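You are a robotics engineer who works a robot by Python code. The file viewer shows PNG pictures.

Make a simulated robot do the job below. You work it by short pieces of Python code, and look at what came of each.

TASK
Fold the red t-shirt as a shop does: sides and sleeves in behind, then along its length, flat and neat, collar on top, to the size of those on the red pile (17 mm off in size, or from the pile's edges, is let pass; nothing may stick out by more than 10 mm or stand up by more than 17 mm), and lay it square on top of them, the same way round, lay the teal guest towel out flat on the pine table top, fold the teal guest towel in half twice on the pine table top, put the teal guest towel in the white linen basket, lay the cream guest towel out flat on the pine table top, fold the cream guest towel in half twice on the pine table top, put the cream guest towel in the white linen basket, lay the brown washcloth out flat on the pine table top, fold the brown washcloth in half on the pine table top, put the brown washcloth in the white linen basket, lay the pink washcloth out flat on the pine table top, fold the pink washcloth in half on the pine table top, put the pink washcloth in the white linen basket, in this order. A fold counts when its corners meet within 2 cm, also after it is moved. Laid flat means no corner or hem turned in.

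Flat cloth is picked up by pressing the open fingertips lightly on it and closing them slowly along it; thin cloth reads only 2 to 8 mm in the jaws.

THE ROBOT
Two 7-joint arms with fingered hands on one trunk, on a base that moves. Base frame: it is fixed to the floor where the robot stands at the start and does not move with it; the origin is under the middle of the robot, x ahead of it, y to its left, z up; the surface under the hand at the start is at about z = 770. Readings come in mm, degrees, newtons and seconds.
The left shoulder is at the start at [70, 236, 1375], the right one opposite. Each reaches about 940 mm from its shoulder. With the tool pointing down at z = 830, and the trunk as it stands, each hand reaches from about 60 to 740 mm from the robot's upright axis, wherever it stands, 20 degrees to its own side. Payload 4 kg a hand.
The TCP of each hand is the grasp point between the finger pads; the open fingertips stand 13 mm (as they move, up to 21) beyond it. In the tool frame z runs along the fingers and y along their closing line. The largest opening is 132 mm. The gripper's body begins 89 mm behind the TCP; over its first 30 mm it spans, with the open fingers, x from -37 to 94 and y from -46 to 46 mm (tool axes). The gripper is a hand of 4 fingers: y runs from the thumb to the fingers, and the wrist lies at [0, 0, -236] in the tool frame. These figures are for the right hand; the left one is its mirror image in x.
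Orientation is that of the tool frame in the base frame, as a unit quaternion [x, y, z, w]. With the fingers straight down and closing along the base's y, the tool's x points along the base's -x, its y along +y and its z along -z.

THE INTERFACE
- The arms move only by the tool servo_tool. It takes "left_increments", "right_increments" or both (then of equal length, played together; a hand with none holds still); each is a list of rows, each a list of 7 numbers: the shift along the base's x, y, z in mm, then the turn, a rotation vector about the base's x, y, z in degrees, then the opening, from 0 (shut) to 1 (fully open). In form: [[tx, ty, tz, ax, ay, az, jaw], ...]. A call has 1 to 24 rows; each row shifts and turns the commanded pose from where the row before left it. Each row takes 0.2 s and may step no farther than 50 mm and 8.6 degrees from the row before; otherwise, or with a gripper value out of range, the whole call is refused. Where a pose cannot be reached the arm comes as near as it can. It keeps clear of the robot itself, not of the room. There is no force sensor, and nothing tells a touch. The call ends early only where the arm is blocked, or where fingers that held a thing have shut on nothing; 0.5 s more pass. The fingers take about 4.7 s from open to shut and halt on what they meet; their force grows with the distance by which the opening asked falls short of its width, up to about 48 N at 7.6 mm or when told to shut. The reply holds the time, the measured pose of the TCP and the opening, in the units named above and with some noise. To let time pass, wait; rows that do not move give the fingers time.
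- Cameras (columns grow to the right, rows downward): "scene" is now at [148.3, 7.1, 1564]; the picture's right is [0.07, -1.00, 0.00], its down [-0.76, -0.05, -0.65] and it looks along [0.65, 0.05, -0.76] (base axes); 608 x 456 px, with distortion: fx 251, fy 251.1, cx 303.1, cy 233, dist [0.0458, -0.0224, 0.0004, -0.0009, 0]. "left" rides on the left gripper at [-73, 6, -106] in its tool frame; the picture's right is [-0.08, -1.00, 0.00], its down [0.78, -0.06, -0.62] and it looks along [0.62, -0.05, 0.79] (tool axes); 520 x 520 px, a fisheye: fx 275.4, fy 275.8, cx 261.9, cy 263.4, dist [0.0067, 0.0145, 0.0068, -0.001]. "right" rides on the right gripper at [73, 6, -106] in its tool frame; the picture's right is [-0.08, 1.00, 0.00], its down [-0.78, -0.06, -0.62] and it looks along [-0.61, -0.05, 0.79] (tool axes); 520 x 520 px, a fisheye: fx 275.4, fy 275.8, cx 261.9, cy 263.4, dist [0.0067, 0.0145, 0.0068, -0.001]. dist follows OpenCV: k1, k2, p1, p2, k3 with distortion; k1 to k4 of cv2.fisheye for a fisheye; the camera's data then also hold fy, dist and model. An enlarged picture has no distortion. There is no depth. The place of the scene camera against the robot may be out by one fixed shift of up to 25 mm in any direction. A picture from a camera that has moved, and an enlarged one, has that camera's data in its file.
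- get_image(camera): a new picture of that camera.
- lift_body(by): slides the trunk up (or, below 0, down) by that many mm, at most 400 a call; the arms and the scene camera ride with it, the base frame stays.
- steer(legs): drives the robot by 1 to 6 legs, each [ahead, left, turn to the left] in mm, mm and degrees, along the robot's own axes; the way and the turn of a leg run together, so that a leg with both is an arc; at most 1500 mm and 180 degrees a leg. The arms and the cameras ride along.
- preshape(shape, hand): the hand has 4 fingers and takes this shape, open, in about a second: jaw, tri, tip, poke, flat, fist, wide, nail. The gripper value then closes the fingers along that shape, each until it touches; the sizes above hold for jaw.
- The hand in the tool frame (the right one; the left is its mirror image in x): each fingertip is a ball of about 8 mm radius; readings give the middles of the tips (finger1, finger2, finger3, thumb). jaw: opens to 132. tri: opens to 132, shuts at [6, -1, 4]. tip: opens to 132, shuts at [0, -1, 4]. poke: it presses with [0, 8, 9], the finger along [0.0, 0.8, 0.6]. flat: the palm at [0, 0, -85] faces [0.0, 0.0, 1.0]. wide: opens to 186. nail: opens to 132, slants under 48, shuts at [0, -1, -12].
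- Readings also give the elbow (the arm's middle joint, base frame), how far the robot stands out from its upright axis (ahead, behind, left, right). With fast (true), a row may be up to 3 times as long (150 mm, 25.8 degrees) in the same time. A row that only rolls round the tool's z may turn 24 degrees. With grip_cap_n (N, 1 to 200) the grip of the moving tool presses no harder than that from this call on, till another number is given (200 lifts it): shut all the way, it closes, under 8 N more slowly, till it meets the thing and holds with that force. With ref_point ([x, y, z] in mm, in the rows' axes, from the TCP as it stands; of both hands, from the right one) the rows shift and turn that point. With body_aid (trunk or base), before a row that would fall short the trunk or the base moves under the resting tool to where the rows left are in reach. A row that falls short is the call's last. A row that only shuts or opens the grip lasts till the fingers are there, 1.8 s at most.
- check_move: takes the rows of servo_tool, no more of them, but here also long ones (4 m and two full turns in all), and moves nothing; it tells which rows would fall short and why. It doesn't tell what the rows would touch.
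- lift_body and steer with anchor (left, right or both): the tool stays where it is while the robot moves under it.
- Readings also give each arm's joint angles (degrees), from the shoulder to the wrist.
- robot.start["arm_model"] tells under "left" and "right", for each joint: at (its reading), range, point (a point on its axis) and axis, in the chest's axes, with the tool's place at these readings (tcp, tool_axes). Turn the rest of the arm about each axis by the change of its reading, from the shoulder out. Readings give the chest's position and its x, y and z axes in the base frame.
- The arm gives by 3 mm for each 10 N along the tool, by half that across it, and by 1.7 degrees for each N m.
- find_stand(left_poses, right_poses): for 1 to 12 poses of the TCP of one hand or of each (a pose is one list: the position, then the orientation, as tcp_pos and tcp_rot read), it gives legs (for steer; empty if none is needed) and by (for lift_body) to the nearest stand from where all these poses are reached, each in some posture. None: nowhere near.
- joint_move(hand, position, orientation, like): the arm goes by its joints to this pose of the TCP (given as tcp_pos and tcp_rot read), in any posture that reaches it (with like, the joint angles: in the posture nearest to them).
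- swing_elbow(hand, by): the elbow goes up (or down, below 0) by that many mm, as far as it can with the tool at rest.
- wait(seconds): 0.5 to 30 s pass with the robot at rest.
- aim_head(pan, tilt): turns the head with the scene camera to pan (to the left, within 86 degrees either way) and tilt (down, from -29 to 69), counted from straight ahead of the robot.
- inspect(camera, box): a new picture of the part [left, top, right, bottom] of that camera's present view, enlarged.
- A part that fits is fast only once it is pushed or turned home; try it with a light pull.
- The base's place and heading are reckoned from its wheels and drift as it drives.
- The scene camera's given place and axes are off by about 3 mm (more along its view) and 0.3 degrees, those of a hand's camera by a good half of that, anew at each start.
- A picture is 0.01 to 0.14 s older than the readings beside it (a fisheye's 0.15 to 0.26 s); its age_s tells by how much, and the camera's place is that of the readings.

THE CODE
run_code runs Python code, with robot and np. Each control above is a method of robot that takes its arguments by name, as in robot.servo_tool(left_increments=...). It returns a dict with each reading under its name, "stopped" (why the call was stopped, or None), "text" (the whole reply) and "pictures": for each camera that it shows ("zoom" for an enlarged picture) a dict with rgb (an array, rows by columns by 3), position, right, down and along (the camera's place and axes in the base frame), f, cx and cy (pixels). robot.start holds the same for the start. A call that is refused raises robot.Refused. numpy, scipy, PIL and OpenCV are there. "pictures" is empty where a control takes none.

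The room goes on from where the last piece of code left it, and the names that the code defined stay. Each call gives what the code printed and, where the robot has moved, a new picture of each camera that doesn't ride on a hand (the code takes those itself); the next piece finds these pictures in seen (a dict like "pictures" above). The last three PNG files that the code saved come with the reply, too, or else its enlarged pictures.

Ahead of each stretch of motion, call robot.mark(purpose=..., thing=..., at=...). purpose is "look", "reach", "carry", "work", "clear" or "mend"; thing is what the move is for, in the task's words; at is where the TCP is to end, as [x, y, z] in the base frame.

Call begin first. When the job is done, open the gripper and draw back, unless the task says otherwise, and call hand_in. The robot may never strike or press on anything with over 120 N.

Request:
begin()

```text
The code runs in /workdir/runs/start0.
time: 0.0
left_tcp_pos: [358.4, 199.7, 1410.7]
left_tcp_rot: [-0.004, 1.0, -0.004, 0.001]
left_grip_width: 131.7
left_shape: jaw
left_fingertips: [[-22.9, 73.8, 4.9], [0.2, 74.1, 5.1], [22.9, 73.7, 4.3], [0.3, -75.4, 3.7]]
left_joint angles: [-8.4, 146.1, 54.4, 117.6, -81.1, 63.6, -112.6]
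left_elbow: [132.1, 408.1, 1672.1]
right_tcp_pos: [538.9, -154.2, 1340.5]
right_tcp_rot: [0.001, 1.0, 0.0, -0.003]
right_grip_width: 131.7
right_shape: jaw
right_fingertips: [[22.7, 73.9, 5.2], [0.3, 73.8, 5.1], [-23.2, 74.1, 5.4], [-0.6, -75.0, 3.8]]
right_joint angles: [145.8, 17.1, -130.2, 88.4, -75.3, 52.8, 58.8]
right_elbow: [277.2, -315.0, 1643.9]
trunk travel left (down, up): [-855.0, 85.0]
robot x, y, heading: [-0.2, -2.5, -0.2]
stands out: [590.0, 290.0, 490.0, 400.0]
chest position: [3.9, 0.6, 1375.0]
chest axes: [[1.0, 0.0, -0.0028], [0.0, 1.0, -0.0004], [0.0028, 0.0004, 1.0]]
head pan, tilt: [4.0, 49.1]
at 0 s; pictures: scene
```

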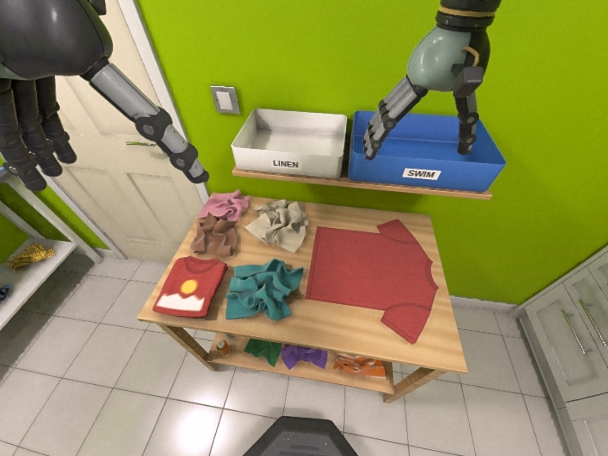

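```python
import json
print({k:v for k,v in robot.start.items() if k not in('pictures','text')})
print({k:v for k,v in robot.start['pictures']['scene'].items() if k!='rgb'})
from PIL import Image
def sv(p,name,s=1):
    im=Image.fromarray(p['rgb'] if isinstance(p,dict) else p)
    if s!=1: im=im.resize((int(im.width*s),int(im.height*s)),Image.LANCZOS)
    im.save(name)
z1=robot.inspect(camera='scene',box=[130,180,330,330]);print(z1['text'])
z1=z1['pictures']['zoom']
z2=robot.inspect(camera='scene',box=[280,200,480,350])['pictures']['zoom']
z3=robot.inspect(camera='scene',box=[200,80,400,230])['pictures']['zoom']
print({k:v for k,v in z1.items() if k!='rgb'}, z1['rgb'].shape)
sv(z1,'a.png');sv(z2,'b.png');sv(z3,'c.png')
```

```text
{'stopped': None, 'time': 0.0, 'left_tcp_pos': [358.4, 199.7, 1410.7], 'left_tcp_rot': [-0.004, 1.0, -0.004, 0.001], 'left_grip_width': 131.7, 'left_shape': 'jaw', 'left_fingertips': [[-22.9, 73.8, 4.9], [0.2, 74.1, 5.1], [22.9, 73.7, 4.3], [0.3, -75.4, 3.7]], 'left_joint angles': [-8.4, 146.1, 54.4, 117.6, -81.1, 63.6, -112.6], 'left_elbow': [132.1, 408.1, 1672.1], 'right_tcp_pos': [538.9, -154.2, 1340.5], 'right_tcp_rot': [0.001, 1.0, 0.0, -0.003], 'right_grip_width': 131.7, 'right_shape': 'jaw', 'right_fingertips': [[22.7, 73.9, 5.2], [0.3, 73.8, 5.1], [-23.2, 74.1, 5.4], [-0.6, -75.0, 3.8]], 'right_joint angles': [145.8, 17.1, -130.2, 88.4, -75.3, 52.8, 58.8], 'right_elbow': [277.2, -315.0, 1643.9], 'trunk travel left (down, up)': [-855.0, 85.0], 'robot x, y, heading': [-0.2, -2.5, -0.2], 'stands out': [590.0, 290.0, 490.0, 400.0], 'chest position': [3.9, 0.6, 1375.0], 'chest axes': [[1.0, 0.0, -0.0028], [0.0, 1.0, -0.0004], [0.0028, 0.0004, 1.0]], 'head pan, tilt': [4.0, 49.1], 'arm_model': {'left': {'at': [-8.43, 146.09, 54.35, 117.65, -81.12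, 63.59, -112.62], 'range': [[-66.0, 170.0], [-23.0, 147.0], [-147.0, 147.0], [2.0, 144.0], [-84.0, 84.0], [-115.0, 115.0], [-172.0, 172.0]], 'point': [[66.2, 161.8, 0.5], [66.2, 235.0, 0.5], [78.6, 293.1, 86.2], [127.8, 407.5, 297.4], [284.2, 173.3, 309.2], [349.2, 200.4, 274.5], [349.6, 200.0, 219.5]], 'axis': [[0.0, -1.0, -0.0004], [0.9896, 0.0001, -0.1438], [-0.1193, -0.5576, -0.8215], [0.7574, 0.4839, -0.4384], [-0.4036, -0.1809, -0.8969], [-0.3903, 0.9207, -0.0101], [-0.0066, 0.0081, 0.9999]], 'slides': [False, False, False, False, False, False, False], 'tcp': [350.7, 198.5, 38.1], 'tool_axes': [[-1.0, -0.0062, -0.0065], [-0.0062, 0.9999, -0.0082], [0.0066, -0.0081, -0.9999]]}, 'right': {'at': [145.8, 17.12, -130.15, 88.44, -75.34, 52.79, 58.82], 'range': [[-66.0, 170.0], [-23.0, 147.0], [-147.0, 147.0], [2.0, 144.0], [-84.0, 84.0], [-115.0, 115.0], [-172.0, 172.0]], 'point': [[66.2, -162.8, 0.4], [66.2, -236.0, 0.4], [121.9, -266.7, 82.9], [272.7, -315.4, 270.0], [477.9, -123.0, 252.2], [531.4, -155.4, 204.7], [531.4, -155.4, 149.7]], 'axis': [[0.0, -1.0, -0.0004], [0.8287, 0.0002, -0.5597], [0.5349, -0.2947, 0.7919], [-0.5271, 0.616, 0.5853], [0.5167, -0.3144, 0.7963], [0.5192, 0.8546, 0.0005], [0.0002, 0.0005, -1.0]], 'slides': [False, False, False, False, False, False, False], 'tcp': [531.4, -155.3, -31.6], 'tool_axes': [[-1.0, 0.0017, -0.0002], [0.0017, 1.0, 0.0005], [0.0002, 0.0005, -1.0]]}}}
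{'position': array([ 148.3,    7.1, 1564. ]), 'right': array([ 6.930e-02, -9.976e-01,  2.000e-04]), 'down': array([-0.7558, -0.0526, -0.6526]), 'along': array([ 0.6511,  0.0451, -0.7577]), 'f': 251.0, 'cx': 303.1, 'cy': 233.0, 'fy': 251.1, 'dist': array([ 0.0458, -0.0224,  0.0004, -0.0009,  0.    ]), 'model': 'radial', 'age_s': 0.013}
3.05 times; it has an f, cx and cy of its own
{'position': array([ 148.3,    7.1, 1564. ]), 'right': array([ 6.930e-02, -9.976e-01,  2.000e-04]), 'down': array([-0.7558, -0.0526, -0.6526]), 'along': array([ 0.6511,  0.0451, -0.7577]), 'f': 764.4, 'cx': 521.7, 'cy': 161.0, 'age_s': 0.013} (454, 608, 3)
at 0 s; pictures: a.png, b.png, c.png
```

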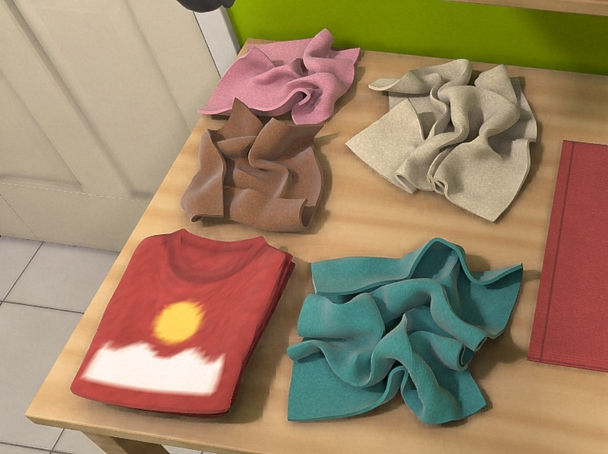

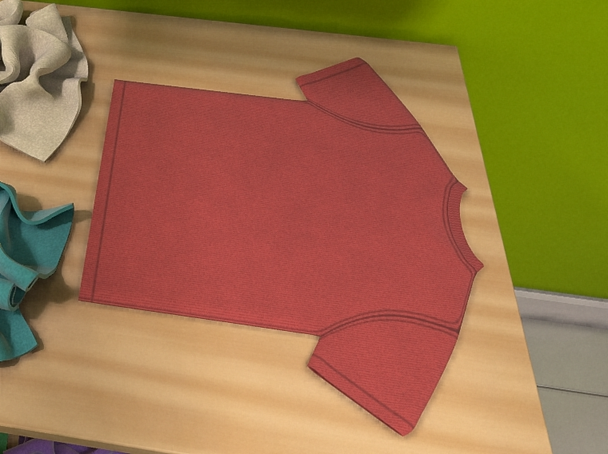

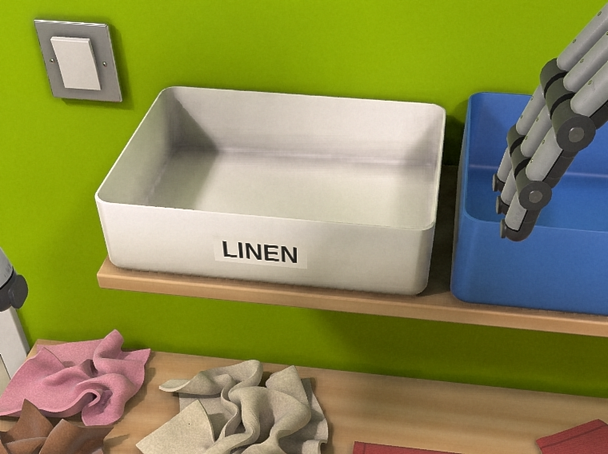

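```python
import cv2, numpy as np
from scipy.spatial.transform import Rotation as Rot
np.set_printoptions(precision=1,suppress=True)
def camR(p): return np.array([p['right'],p['down'],p['along']],float)
def proj(p,P):
    P=np.asarray(P,float); sh=P.shape[:-1]
    Q=(P.reshape(-1,3)-np.array(p['position']))@camR(p).T
    fx=p['f'];fy=p.get('fy',fx)
    m=p.get('model')
    if m and 'fish' in m:
        r=np.hypot(Q[:,0],Q[:,1]);th=np.arctan2(r,Q[:,2]);k=p['dist']
        td=th*(1+k[0]*th**2+k[1]*th**4+k[2]*th**6+k[3]*th**8)
        x=Q[:,0]/np.maximum(r,1e-9)*td;y=Q[:,1]/np.maximum(r,1e-9)*td
    else:
        zz=np.where(Q[:,2]>1,Q[:,2],np.nan)
        x=Q[:,0]/zz;y=Q[:,1]/zz
        if m:
            k1,k2,p1,p2,k3=p['dist'];r2=x*x+y*y
            g=1+k1*r2+k2*r2**2+k3*r2**3
            g=np.where(r2>2.8,np.nan,g)
            x,y=x*g+2*p1*x*y+p2*(r2+2*x*x),y*g+p1*(r2+2*y*y)+2*p2*x*y
    return np.stack([fx*x+p['cx'],fy*y+p['cy']],-1).reshape(sh+(2,))
def ray(p,u,v):
    fx=p['f'];fy=p.get('fy',fx);m=p.get('model')
    K=np.array([[fx,0,p['cx']],[0,fy,p['cy']],[0,0,1.]])
    if m and 'fish' in m:
        x=(u-p['cx'])/fx;y=(v-p['cy'])/fy;td=np.hypot(x,y);th=td;k=p['dist']
        for i in range(20): th=td/(1+k[0]*th**2+k[1]*th**4+k[2]*th**6+k[3]*th**8)
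        d=np.array([x/max(td,1e-9)*np.sin(th),y/max(td,1e-9)*np.sin(th),np.cos(th)])
    elif m:
        x,y=cv2.undistortPoints(np.array([[[u,v]]],float),K,np.array(p['dist'],float))[0,0];d=np.array([x,y,1])
    else: d=np.array([(u-p['cx'])/fx,(v-p['cy'])/fy,1])
    d=d@camR(p);return d/np.linalg.norm(d)
def bp(p,u,v,z):
    d=ray(p,u,v);o=np.array(p['position'],float);return o+d*(z-o[2])/d[2]
def tri(obs):
    A=np.zeros((3,3));b=np.zeros(3)
    for p,u,v in obs:
        d=ray(p,u,v);M=np.eye(3)-np.outer(d,d);A+=M;b+=M@np.array(p['position'])
    X=np.linalg.solve(A,b)
    res=[np.linalg.norm(np.cross(X-np.array(p['position']),ray(p,u,v))) for p,u,v in obs]
    return X,np.array(res)
def ortho(ps,xr,yr,z,s=1.0,grid=50,name=None):
    # picture: up=+x, left=+y ; s px per mm
    if isinstance(ps,dict): ps=[ps]
    xs=np.arange(xr[1],xr[0],-1/s);ys=np.arange(yr[1],yr[0],-1/s)
    X,Y=np.meshgrid(xs,ys,indexing='ij');P=np.stack([X,Y,np.full_like(X,z)],-1)
    out=np.zeros(X.shape+(3,),np.uint8)
    for p in ps:
        uv=np.nan_to_num(proj(p,P),nan=-100).astype(np.float32)
        h,w=p['rgb'].shape[:2]
        im=cv2.remap(np.ascontiguousarray(p['rgb']),uv[...,0],uv[...,1],cv2.INTER_CUBIC)
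        ok=(uv[...,0]>1)&(uv[...,0]<w-2)&(uv[...,1]>1)&(uv[...,1]<h-2)
        out[ok]=im[ok]
    raw=out.copy()
    if grid:
        ov=out.copy()
        for x in range(int(np.ceil(xr[0]/grid))*grid,int(xr[1])+1,grid):
            r=int(round((xr[1]-x)*s));cv2.line(ov,(0,r),(out.shape[1],r),(255,255,255),1)
        for y in range(int(np.ceil(yr[0]/grid))*grid,int(yr[1])+1,grid):
            c=int(round((yr[1]-y)*s));cv2.line(ov,(c,0),(c,out.shape[0]),(255,255,255),1)
        out=cv2.addWeighted(out,0.78,ov,0.22,0)
        for x in range(int(np.ceil(xr[0]/grid))*grid,int(xr[1])+1,grid):
            r=int(round((xr[1]-x)*s));cv2.putText(out,str(x),(2,r+4),0,0.4,(0,0,255),1,cv2.LINE_AA)
        for y in range(int(np.ceil(yr[0]/grid))*grid,int(yr[1])+1,grid):
            c=int(round((yr[1]-y)*s));cv2.putText(out,str(y),(c-14,12),0,0.4,(0,0,255),1,cv2.LINE_AA)
    if name: Image.fromarray(out).save(name)
    return raw
def img(c): return robot.get_image(camera=c)['pictures'][c]
def zoom(c,box): return robot.inspect(camera=c,box=[int(b) for b in box])['pictures']['zoom']
S0=img('scene');L0=img('left');R0=img('right')
print({k:v for k,v in L0.items() if k!='rgb'})
sv(L0,'a.png',1.5);sv(R0,'b.png',1.5)
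ortho([S0,z1,z2],(250,1050),(-650,700),770,1.0,name='c.png')
```

```text
{'position': array([ 431.5,  206.7, 1517.1]), 'right': array([ 0.1, -1. ,  0. ]), 'down': array([-0.8, -0.1,  0.6]), 'along': array([-0.6, -0.1, -0.8]), 'f': 275.4, 'cx': 261.9, 'cy': 263.4, 'fy': 275.8, 'dist': array([ 0.,  0.,  0., -0.]), 'model': 'fisheye', 'age_s': 0.196}
at 0 s; pictures: a.png, b.png, c.png
```

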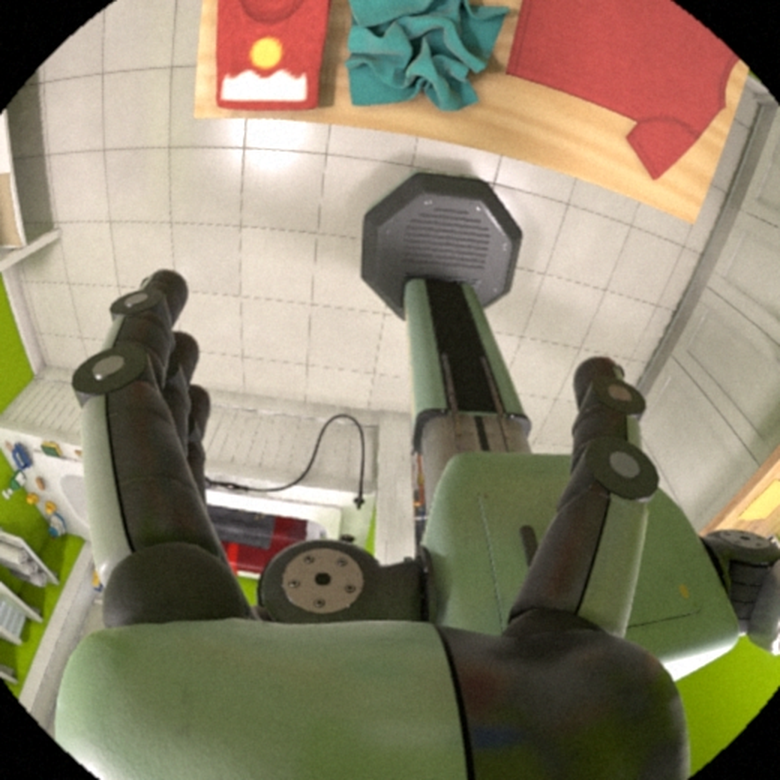

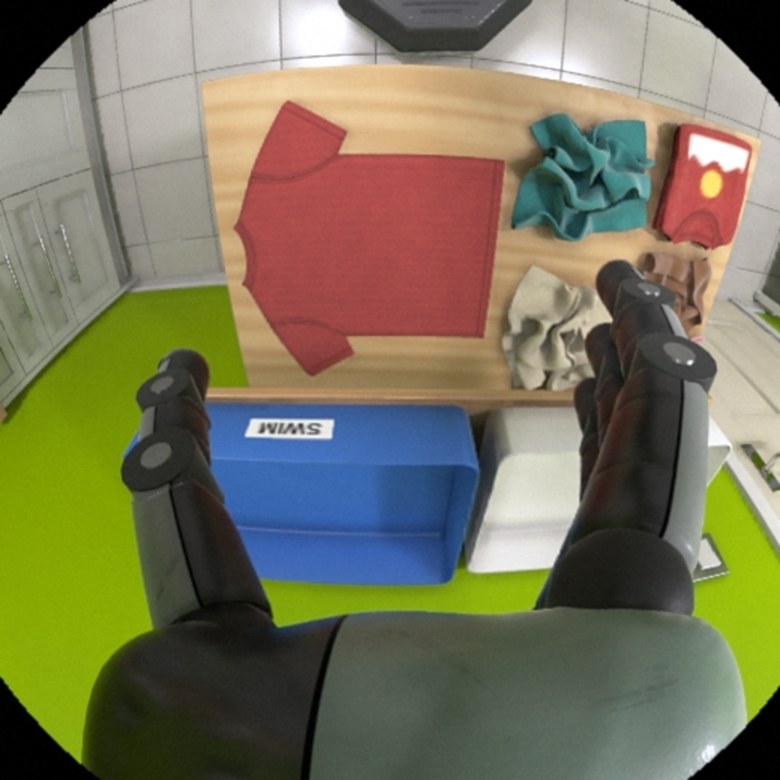

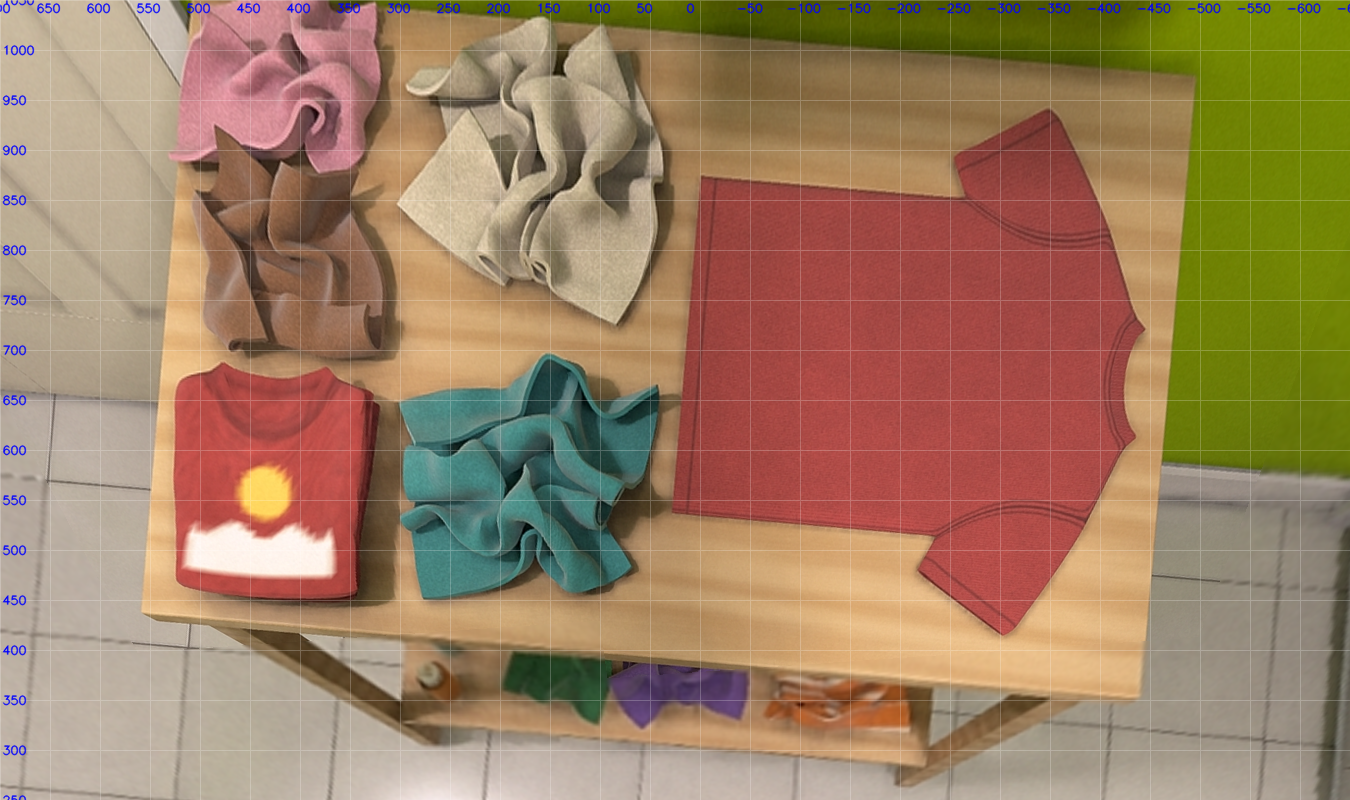

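```python
print(R0['position'],L0['position'])
Rz1=zoom('right',[120,40,350,270]);Rz2=zoom('right',[320,50,520,250])
Lz1=zoom('left',[120,0,350,130]);Lz2=zoom('left',[320,0,510,160])
ortho([R0,Rz1,Rz2],(250,1050),(-650,700),770,1.0,name='a.png')
ortho([L0,Lz1,Lz2],(250,1050),(-650,700),770,1.0,name='b.png')
```

```text
[ 465.9 -149.2 1446.8] [ 431.5  206.7 1517.1]
at 0 s; pictures: a.png, b.png
```

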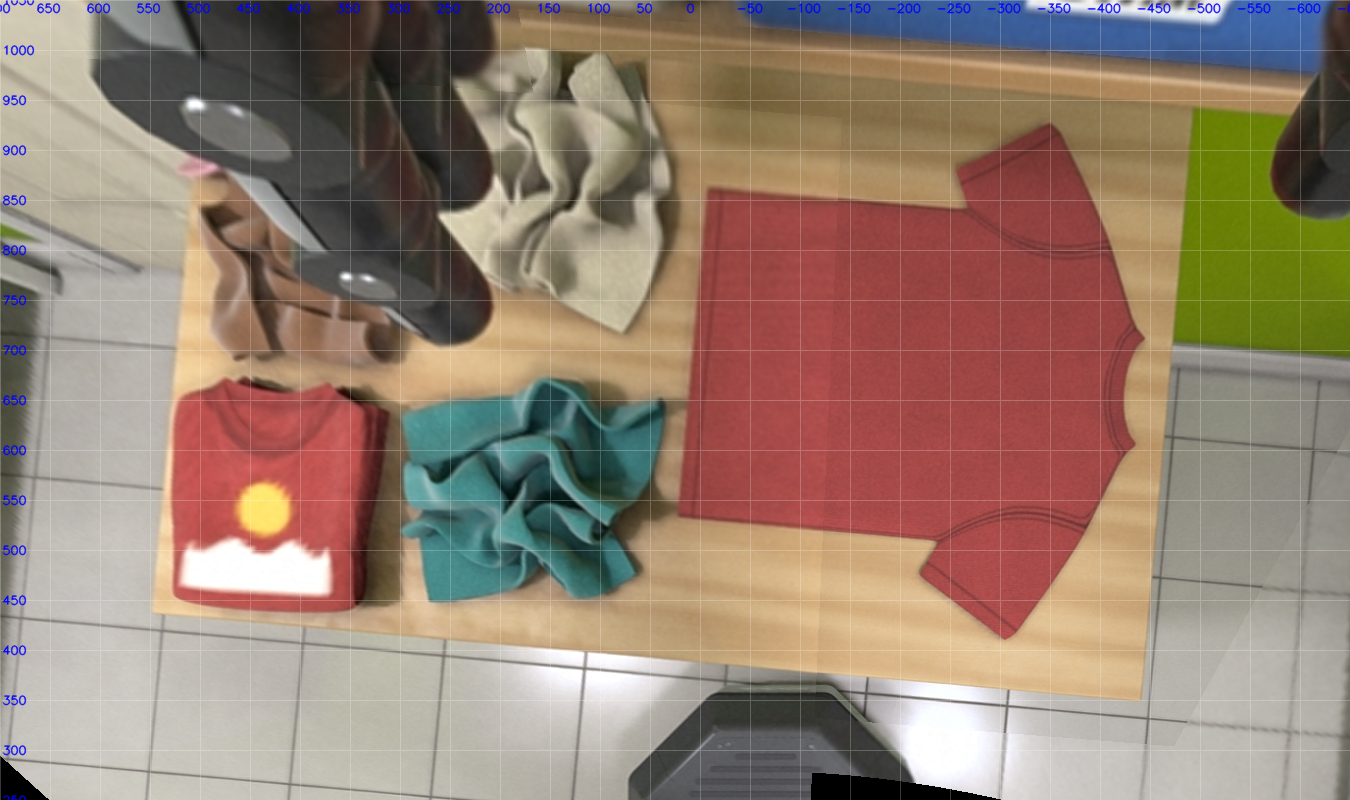

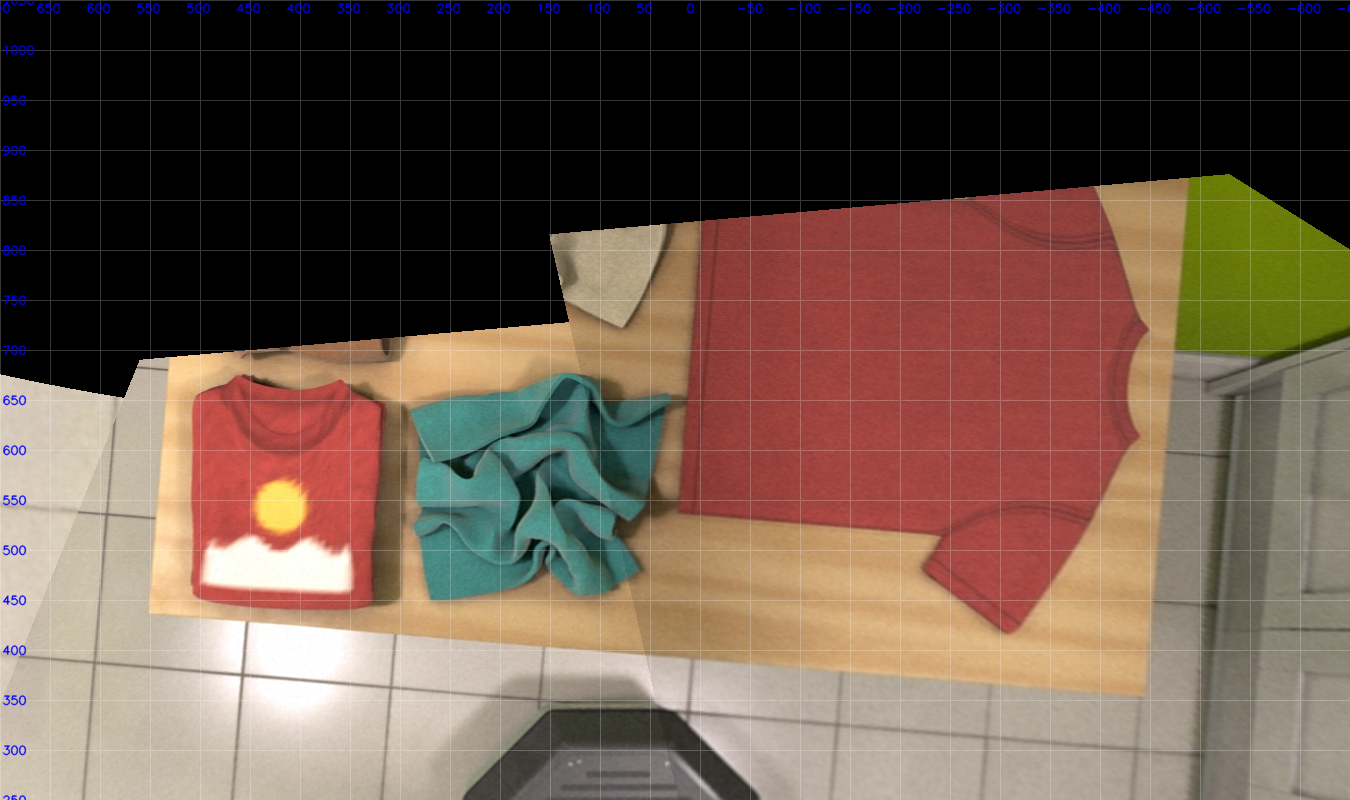

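```python
z4=zoom('scene',[330,90,530,240]);Rz3=zoom('right',[70,220,330,410]);Rz4=zoom('right',[290,220,520,400])
sv(z4,'a.png',1.5);sv(Rz3,'b.png',1.5);sv(Rz4,'c.png',1.5)
print(z4['rgb'].shape,Rz3['rgb'].shape,Rz4['rgb'].shape)
```

```text
(454, 608, 3) (520, 520, 3) (520, 520, 3)
at 0 s; pictures: a.png, b.png, c.png
```

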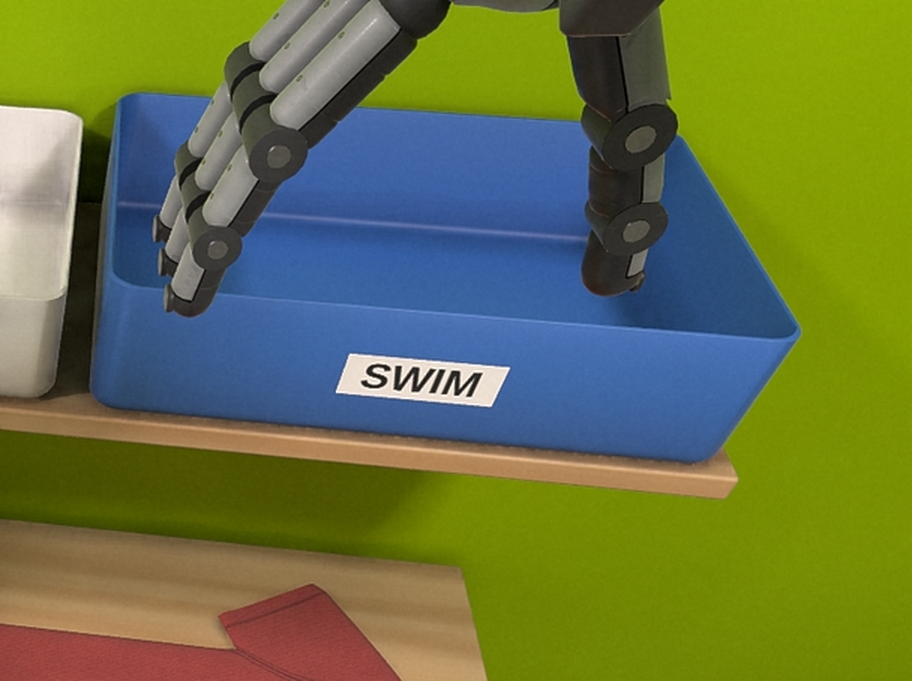

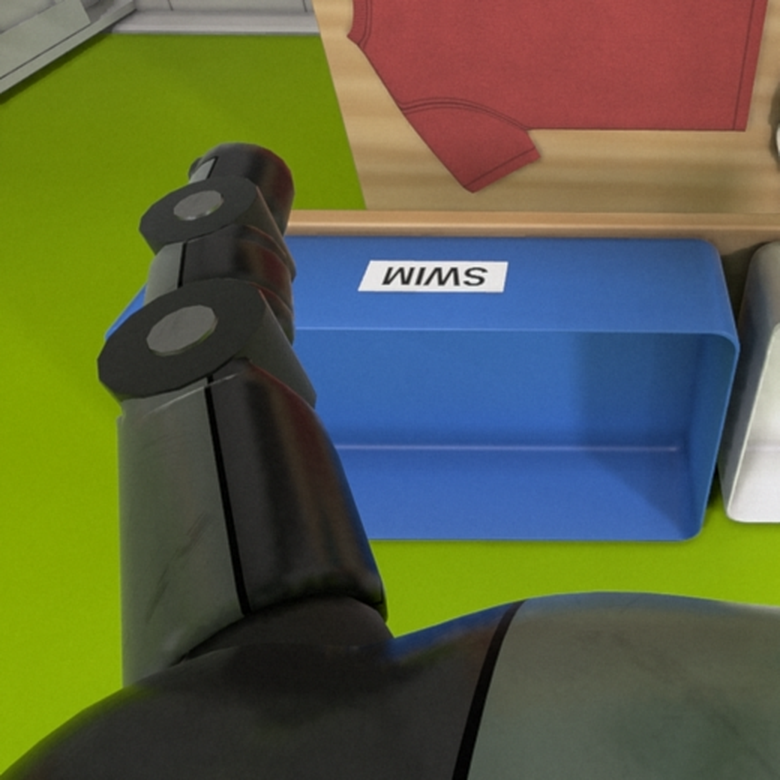

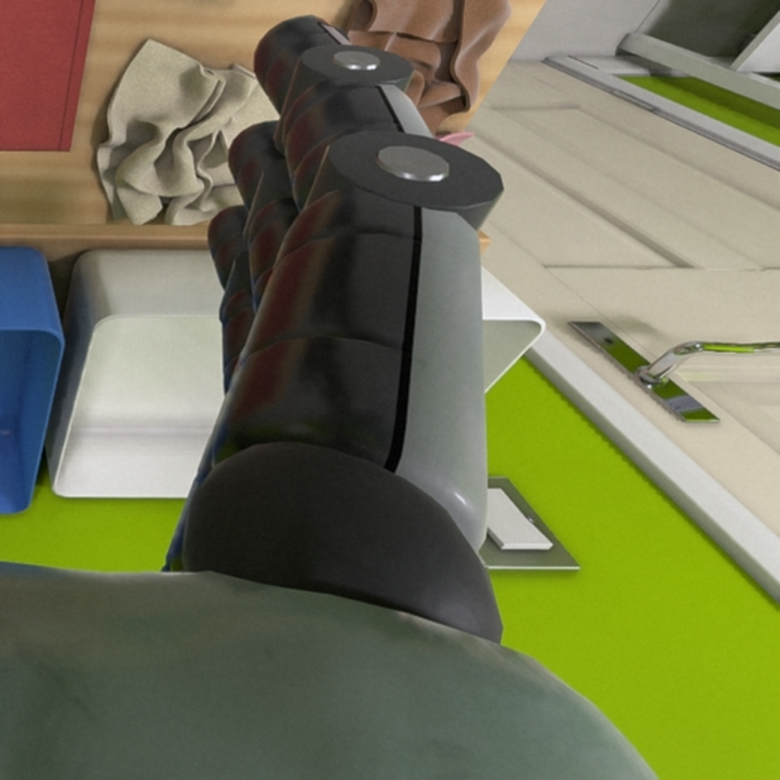

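```python
from scipy.optimize import least_squares
# table-plane features read from the three ortho pictures (z=770): scene, right, left
F={'cNL':[(438,558),(437,548),(437,551)],'cNR':[(352,-440),(350,-441),(354,-444)],'hemN':[(537,28),(534,21),(537,21)],'hemF':[(874,-1),(863,-8),None],
'slvN':[(415,-304),(411,-305),(417,-309)],'slvNi':[(480,-217),(477,-219),(482,-222)],'colN':[(613,-436),(606,-435),(614,-439)],'colF':[(721,-445),(712,-444),(720,-448)],'slvF':[(941,-349),(927,-351),None],'slvFi':[(893,-254),(881,-256),None],'pitN':[(515,-234),(510,-236),(515,-240)],'cream':[(725,82),(718,75),(722,77)]}
cams=[np.array(S0['position']),np.array(R0['position']),np.array(L0['position'])]
def res(v):
    z=v[3];out=[]
    for k,o in F.items():
        pts=[]
        for i,q in enumerate(o):
            if q is None: continue
            d=np.array([q[0],q[1],770])-cams[i];c=cams[i]+(v[:3] if i==0 else 0)
            pts.append((c+d*(z-c[2])/d[2])[:2])
        pts=np.array(pts);out+=list((pts-pts.mean(0)).ravel())
    return out
r=least_squares(res,[0,0,0,770]);print(r.x,np.std(r.fun))
OFF=r.x[:3]
def fix(p):
    q=dict(p);q['position']=np.array(p['position'])+OFF;return q
k=1/1.5
for a,b in [((350,353),(503,293)),((510,367),(359,291)),((492,406),(371,260)),((336,393),(508,262))]:
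    print(tri([(fix(z4),a[0]*k,a[1]*k),(Rz3,b[0]*k,b[1]*k)]))
print('shelf left top',tri([(fix(z3),97,275),(Rz4,492*k,241*k)]))
print('white rim FL',tri([(fix(z3),96,197),(Rz4,545*k,322*k)]))
print('white rim BR',tri([(fix(z3),443,107),(Rz4,52*k,494*k)]))
print('blue rim FL',tri([(fix(z4),113*k,279*k),(Rz3,735*k,339*k)]))
```

```text
[  3.1  -6.2 -10.1 774.1] 1.8070969507173487
(array([ 741.6, -231.8, 1155.4]), array([0.4, 0.4]))
(array([ 731.6, -320.1, 1156.8]), array([0.4, 0.4]))
(array([ 728. , -318.6, 1131.9]), array([0.5, 0.5]))
(array([ 740. , -231.5, 1128. ]), array([0.4, 0.4]))
shelf left top (array([ 780.2,  261.7, 1094.3]), array([1., 1.]))
white rim FL (array([ 792.4,  248.4, 1170.9]), array([1., 1.]))
white rim BR (array([1013.4,  -84. , 1165.3]), array([1., 1.]))
blue rim FL (array([ 763.4,  -91.4, 1184. ]), array([0.1, 0.1]))
at 0 s; pictures: none, as the robot has not moved
```

```python
zp=fix(zoom('scene',[140,245,240,325]));Rzp=zoom('right',[425,75,515,175]);Lzp=zoom('left',[130,0,230,90])
ims=[]
for p in (zp,Rzp,Lzp):
    ortho(p,(410,700),(290,550),808,1.8,grid=20,name='t.png');ims.append(np.array(Image.open('t.png')))
sv(np.hstack(ims),'a.png');sv(zp,'b.png',1.6);sv(Rzp,'c.png',1.6)
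```

```text
at 0 s; pictures: a.png, b.png, c.png
```

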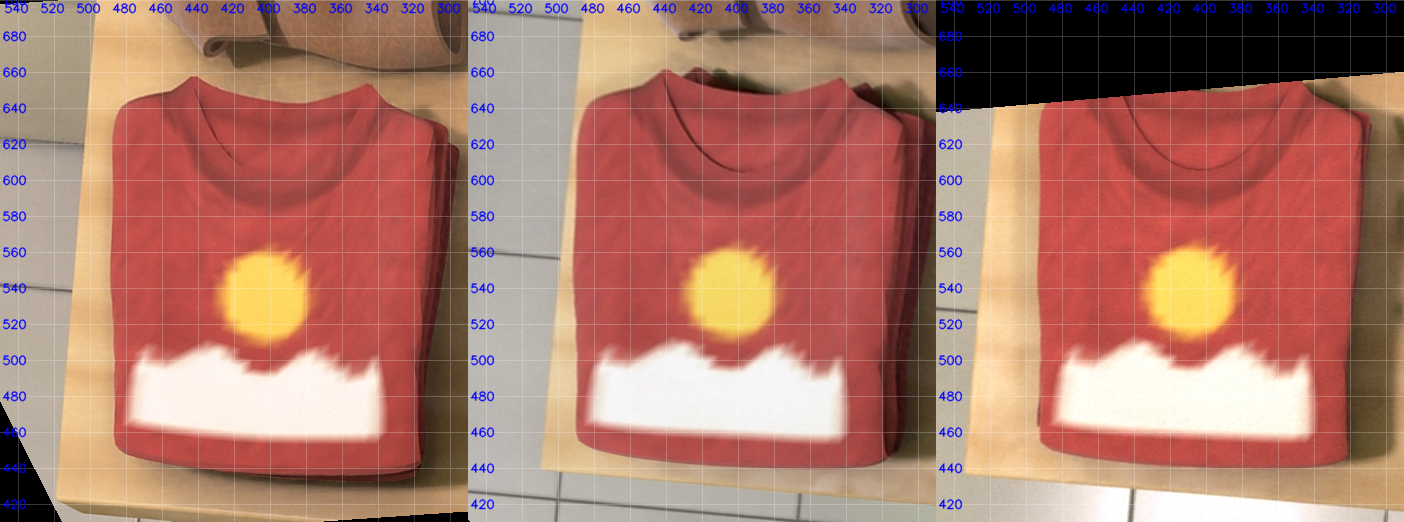

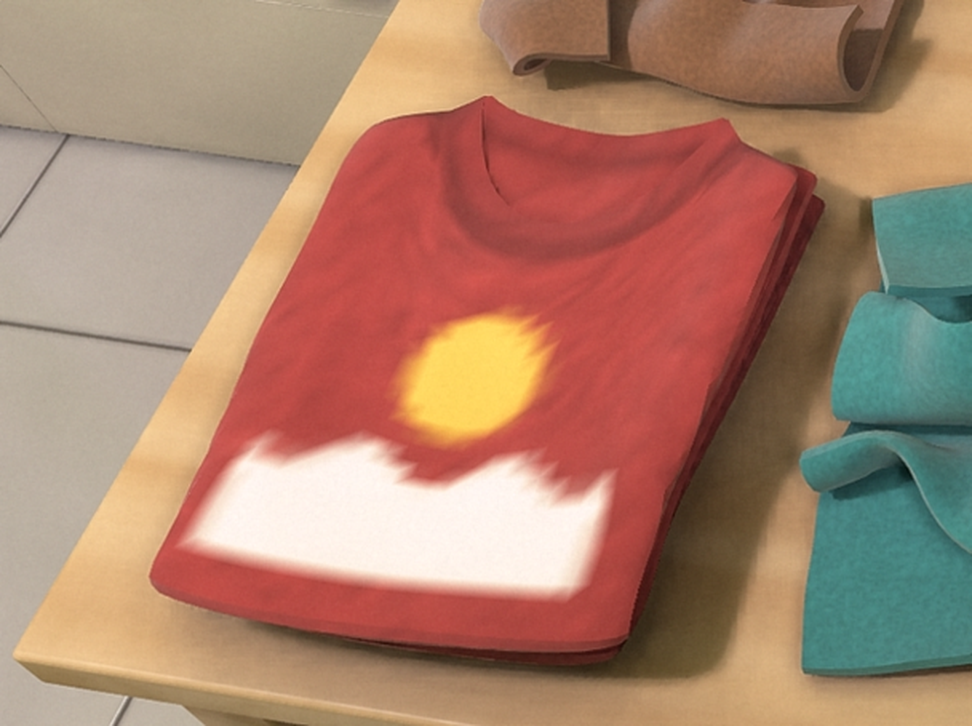

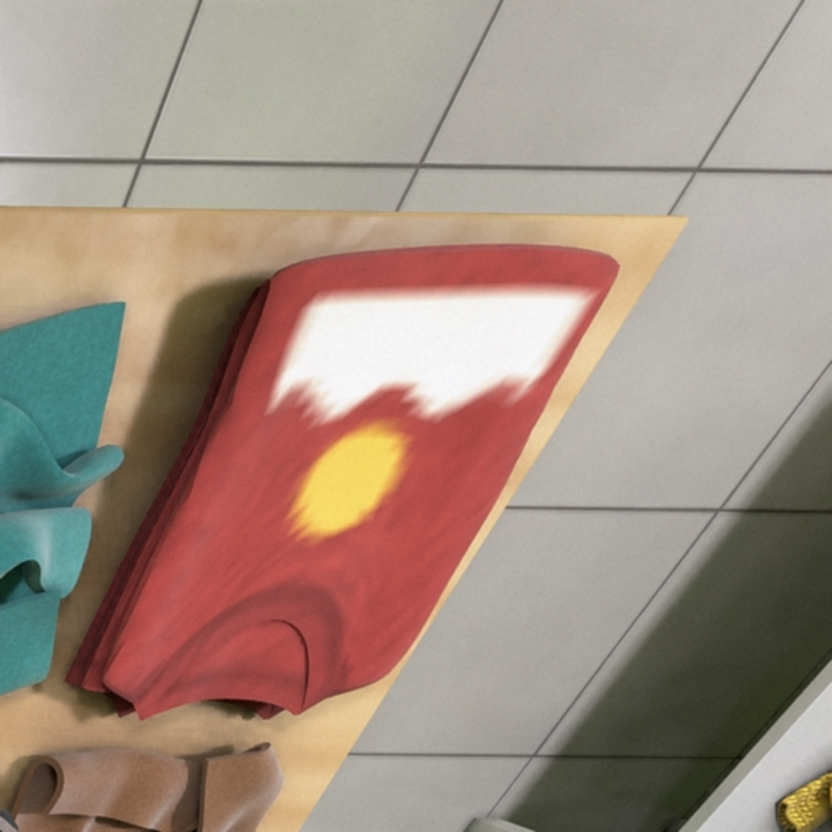

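```python
TH=np.radians(-4.9)
RT=Rot.from_euler('z',TH).as_matrix()
def T2B(p): return RT@np.asarray(p,float)
def B2T(p): return RT.T@np.asarray(p,float)
def toT(p):
    q=dict(p)
    for k in('position','right','down','along'): q[k]=B2T(p[k])
    return q
ZT=773
ortho([toT(fix(S0)),toT(fix(z1)),toT(fix(z2))],(350,1060),(-450,630),ZT,1.3,name='a.png')
ortho([toT(R0),toT(Rz1)],(370,1000),(-430,130),ZT,1.8,grid=20,name='b.png')
for P in [(780.2,261.7,1094.3),(792.4,248.4,1170.9),(1013.4,-84,1165.3),(763.4,-91.4,1184),(741.6,-231.8,1155.4)]: print(B2T(P))
print('shelf right',B2T(bp(fix(z4),738/1.5,480/1.5,1094)))
d=ray(fix(z4),727/1.5,498/1.5);o=fix(z4)['position'];dT=B2T(d);oT=B2T(o);print(oT+dT*(755-oT[0])/dT[0])
for uv in [(96,197),(168,87),(443,107),(435,222)]: print(B2T(bp(fix(z3),*uv,1168)))
```

```text
[ 755.   327.4 1094.3]
[ 768.3  315.2 1170.9]
[1016.9    2.9 1165.3]
[ 768.4  -25.9 1184. ]
[ 758.7 -167.6 1155.4]
shelf right [ 754.7 -413.  1094. ]
[ 755.  -414.4 1079.5]
[ 774.8  318.5 1168. ]
[1014.8  316.7 1168. ]
[1013.     3.2 1168. ]
[ 781.4    0.  1168. ]
at 0 s; pictures: a.png, b.png
```

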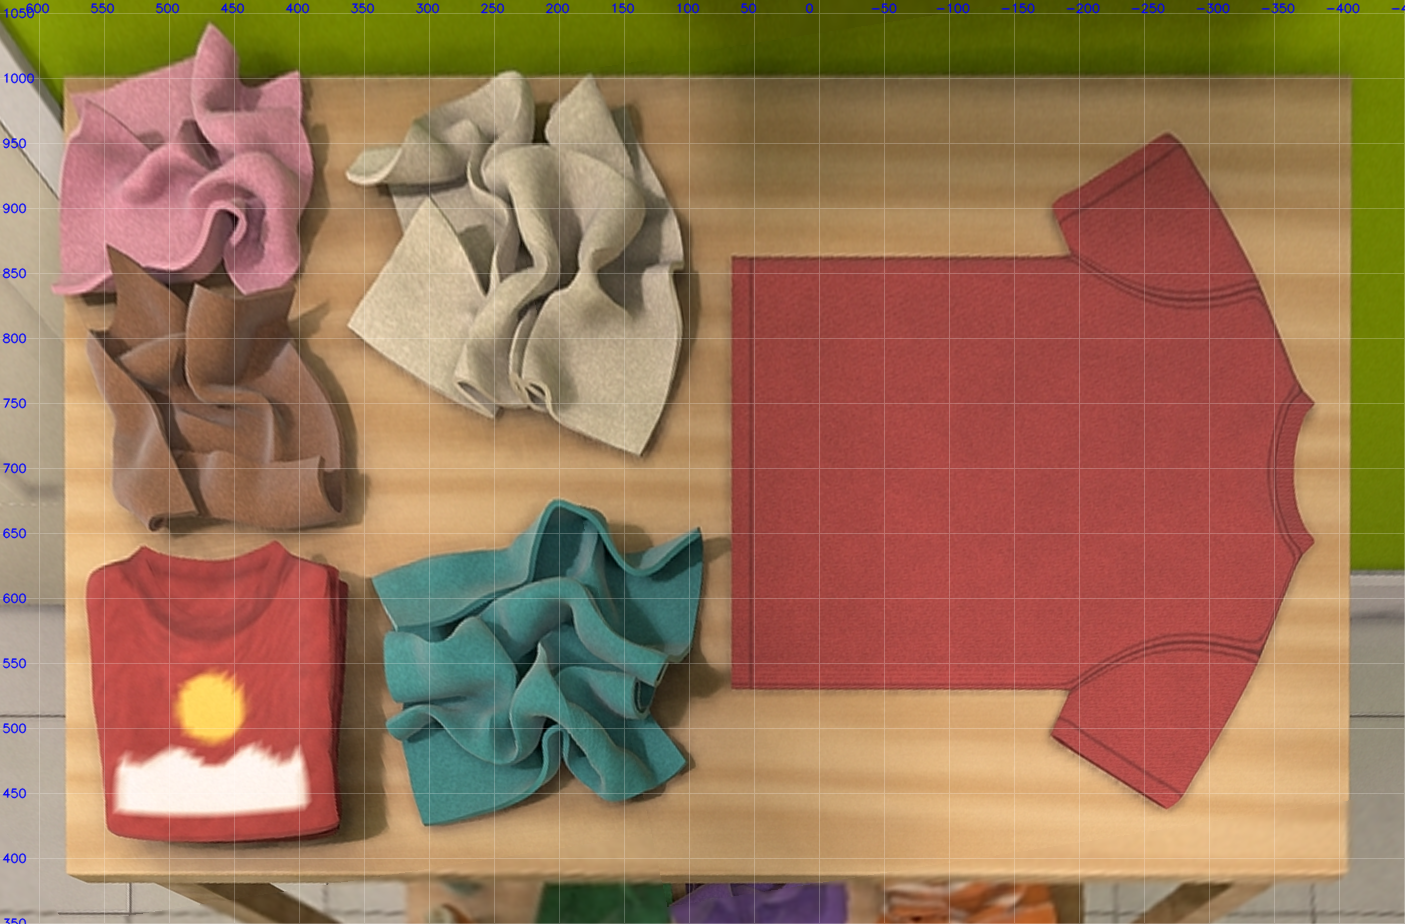

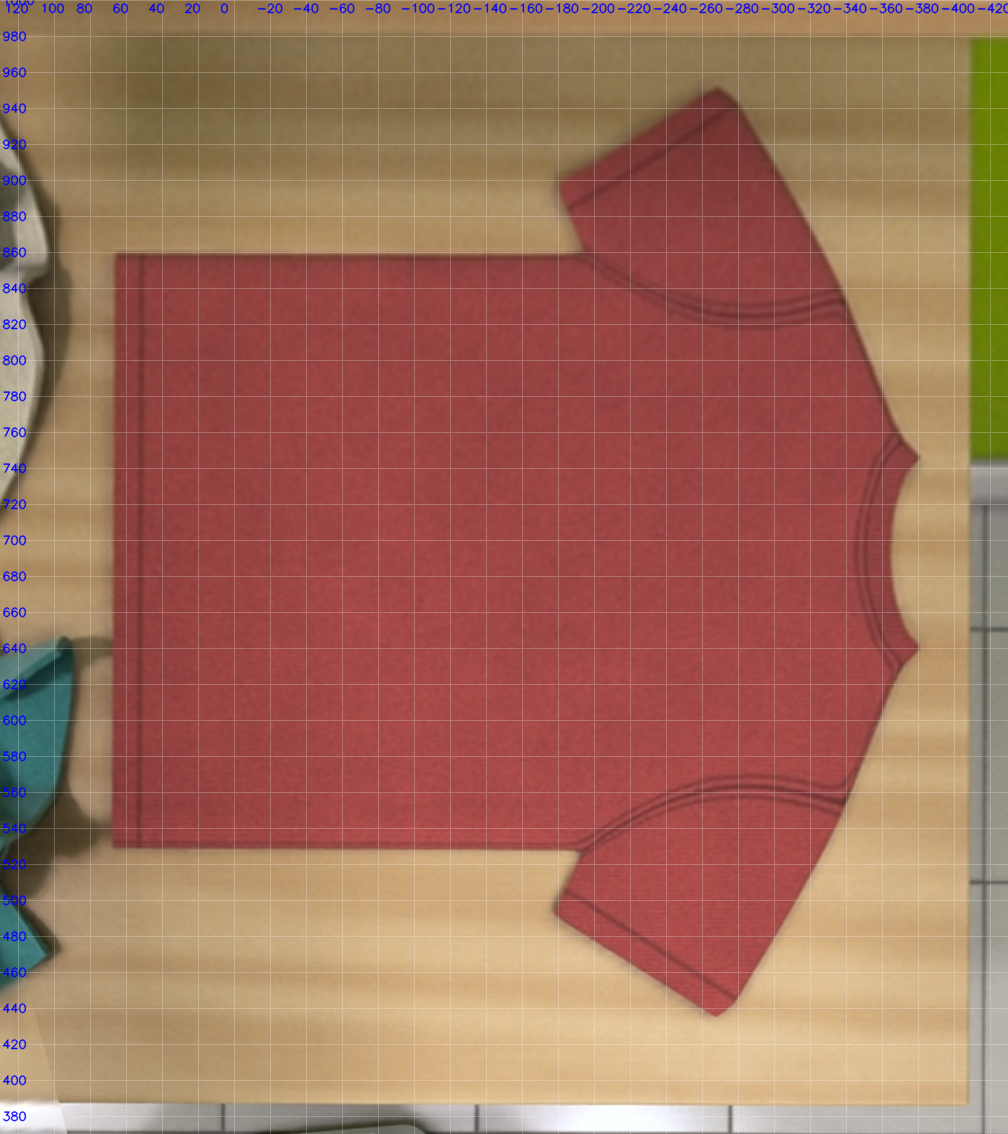

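```python
from scipy.spatial.transform import Slerp
AM=robot.start['arm_model'];ST=robot.start
def fk(h,q,st=None):
    st=st or ST;m=AM[h]
    pts=[np.array(p,float) for p in m['point']]+[np.array(m['tcp'],float)]
    ax=[np.array(a,float)/np.linalg.norm(a) for a in m['axis']]
    R=np.eye(3);t=np.zeros(3);out=[]
    for i in range(7):
        out.append(R@pts[i]+t)
        Ri=Rot.from_rotvec(ax[i]*np.radians(q[i]-m['at'][i])).as_matrix()
        t=t+R@(pts[i]-Ri@pts[i]);R=R@Ri
    out.append(R@pts[7]+t)
    C=np.array(st['chest axes']).T;c=np.array(st['chest position'])
    return np.array(out)@C.T+c, C@R@np.array(m['tool_axes']).T
def ik(h,P,Rm,q0,st=None,w=0.02):
    lo,hi=np.array(AM[h]['range']).T
    def f(q):
        p,R=fk(h,q,st)
        return np.r_[p[7]-P,np.degrees(Rot.from_matrix(R@Rm.T).as_rotvec())*4,w*(q-q0)]
    r=least_squares(f,np.clip(q0,lo+1,hi-1),bounds=(lo,hi),max_nfev=60)
    return r.x,np.linalg.norm(r.fun[:6])
def ori(yaw,pitch=0,lean=0,lean_dir=0):
    # table frame. yaw: heading of tool y (thumb->fingers); pitch: tips swing toward tool +y; lean: tips swing toward heading lean_dir
    y=np.array([np.cos(np.radians(yaw)),np.sin(np.radians(yaw)),0]);z=np.array([0,0,-1.]);x=np.cross(y,z)
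    R=np.array([x,y,z]).T
    R=Rot.from_rotvec(np.cross(z,y)*np.radians(pitch)).as_matrix()@R
    d=np.array([np.cos(np.radians(lean_dir)),np.sin(np.radians(lean_dir)),0])
    return Rot.from_rotvec(np.cross(z,d)*np.radians(lean)).as_matrix()@R
def curT(h,st=None):
    st=st or ST
    return B2T(st[h+'_tcp_pos']),RT.T@Rot.from_quat(st[h+'_tcp_rot']).as_matrix()
def row(p0,R0_,p1,R1,j):
    return [float(v) for v in np.r_[T2B(np.array(p1)-p0),np.degrees(T2B(Rot.from_matrix(R1@R0_.T).as_rotvec())),j]]
for h,P in (('left',(555,40,790)),('right',(470,-260,790))):
  for yaw in (0,180):
    p,R=curT(h)
    r=robot.check_move(**{h+'_increments':[row(p,R,P,ori(yaw),0.4)]})
    print(h,yaw,r['text'])
    q,e=ik(h,T2B(P),RT@ori(yaw),np.array([40,30,0,70,0,0,0.]));print(q,e,fk(h,q)[0][3:])
```

```text
left 0 left hand would fall short: row 1 (row 1: joint 1, 2, 5 at its end (1 is at the shoulder); short by 425.0 mm and 59.0 degrees; another posture of the arm reaches the last pose; with body_aid the robot looks for a place from which the rows are in reach)
left fingertips at the last pose, as now bent (base frame): [[627.0, -38.0, 786.0], [629.0, -15.0, 786.0], [631.0, 8.0, 786.0], [479.0, -2.0, 787.0]]
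[ 24.7 -12.8 -24.5  58.5   8.3 -86.1  14.2] 0.009469308947732147 [[ 236.4  146.1 1081.9]
 [ 482.4   18.  1031.8]
 [ 556.5   -7.6 1026.4]
 [ 556.4   -7.6  971.4]
 [ 556.4   -7.6  790. ]]
left 180 left hand would fall short: row 1 (row 1: joint 1, 2, 5 at its end (1 is at the shoulder); short by 425.0 mm and 52.0 degrees; another posture of the arm reaches the last pose; with body_aid the robot looks for a place from which the rows are in reach)
left fingertips at the last pose, as now bent (base frame): [[483.0, 21.0, 786.0], [481.0, -2.0, 786.0], [479.0, -25.0, 786.0], [631.0, -15.0, 787.0]]
[ 54.4  -3.9 -68.8  36.3 -69.9 -37.6 -68.5] 0.027485774250373234 [[ 357.   182.8 1183.9]
 [ 577.6   35.4 1088.6]
 [ 556.3   -7.5 1026.4]
 [ 556.3   -7.4  971.4]
 [ 556.4   -7.5  790. ]]
right 0 every row is in reach
right fingertips at the last pose, as now bent (base frame): [[520.0, -283.0, 785.0], [518.0, -306.0, 785.0], [516.0, -329.0, 785.0], [370.0, -293.0, 786.0]]
[ -1.7  -0.2   9.4  96.5   1.  -94.9  -5.5] 0.011212430285533589 [[  91.1 -239.4 1027.1]
 [ 369.1 -285.1 1019.6]
 [ 446.1 -299.3 1026.3]
 [ 446.1 -299.2  971.3]
 [ 446.1 -299.2  790. ]]
right 180 every row is in reach
right fingertips at the last pose, as now bent (base frame): [[369.0, -316.0, 785.0], [371.0, -293.0, 785.0], [373.0, -271.0, 785.0], [519.0, -306.0, 786.0]]
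[ 34.7  46.9 -58.3  88.1 -74.  -33.7 -59.3] 0.008455045081010948 [[ 230.  -470.7 1173.6]
 [ 465.  -338.4 1091.7]
 [ 446.1 -299.1 1026.3]
 [ 446.1 -299.2  971.3]
 [ 446.1 -299.2  790. ]]
at 0 s; pictures: scene
```

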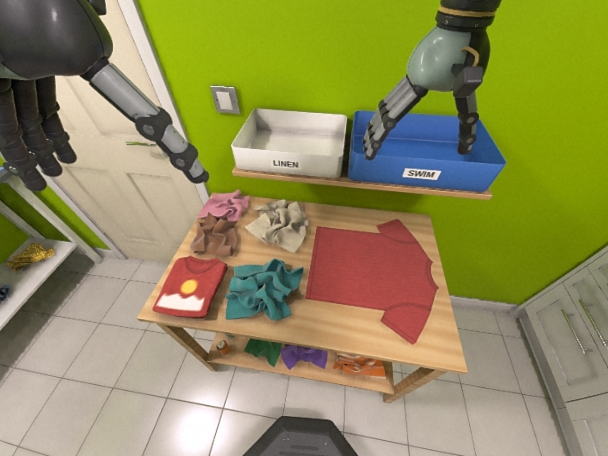

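```python
def qn(h,st=None): return np.array((st or ST)[h+'_joint angles'],float)
for h,P,yaw,q0 in (('left',(535,41,890),0,[30,20,-30,75,-15,-85,0]),('right',(465,-240,890),-33,[10,20,-10,95,-10,-90,0])):
    q,e=ik(h,T2B(P),RT@ori(yaw),np.array(q0,float));print(h,q,e)
    for s in np.linspace(0,1,9):
        p,R=fk(h,qn(h)*(1-s)+q*s);print(B2T(p[3]),B2T(p[5]),B2T(p[7]))
    print(robot.check_move(**{h+'_increments':[[0,0,0,0,0,0,1]]})['text'][:60])
```

```text
left [  21.7  -10.3  -26.5   80.1    3.6 -104.    19.8] 0.0030423971337256274
[  97.  418. 1672.] [ 335.2  230.4 1649. ] [ 336.5  228.3 1412.6]
[  67.4  509.3 1597.2] [ 347.5  369.2 1644.6] [ 444.   314.1 1435.9]
[  49.4  569.  1493.3] [ 355.8  492.8 1582.9] [ 530.4  428.4 1437.1]
[  48.7  589.6 1374. ] [ 371.7  573.7 1472.4] [ 588.7  548.5 1382. ]
[  66.4  568.1 1255.8] [ 402.6  590.2 1335.9] [ 622.7  625.2 1256.9]
[  99.3  506.9 1155.3] [ 447.6  532.5 1205.2] [ 639.1  608.4 1089.2]
[ 140.4  413.4 1086. ] [ 496.5  406.2 1113.1] [637.1 480.6 938.3]
[ 179.8  299.1 1056.8] [ 532.   232.  1083.8] [606.2 271.2 862.8]
[ 207.1  177.9 1070.3] [ 535.1   40.9 1126.4] [535.  41. 890.]
every row is in reach
left fingertips at the last pose, as n
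right [  -0.6    4.5    1.1  111.1   12.6 -111.1   25.1] 0.0038705870128380986
[ 303.2 -289.7 1644.4] [ 547.4 -108.5 1578.3] [ 546.7 -108.5 1342. ]
[ 373.8 -269.7 1573.7] [ 542.9  -10.9 1478.3] [ 563.4   29.2 1246.3]
[ 420.1 -253.9 1484.9] [ 507.6   61.  1413.8] [ 535.   184.  1213.9]
[ 438.3 -243.  1385.8] [ 473.4   99.  1387.8] [ 515.6  293.8 1260.9]
[ 426.7 -237.  1284.7] [ 464.7   98.2 1381.6] [ 560.7  308.2 1331.3]
[ 385.5 -235.9 1190.2] [ 485.   58. 1365.] [ 656.4  217.  1331. ]
[ 317.1 -239.1 1110.8] [ 513.7  -17.9 1314.4] [ 714.9   55.6 1214.5]
[ 226.3 -245.5 1054.7] [ 516.9 -121.4 1227.1] [ 651.5 -114.7 1032.9]
[ 120.3 -253.9 1028.7] [ 465.  -240.1 1126.3] [ 465. -240.  890.]
every row is in reach
right fingertips at the last pose, as
at 0 s; pictures: scene
```

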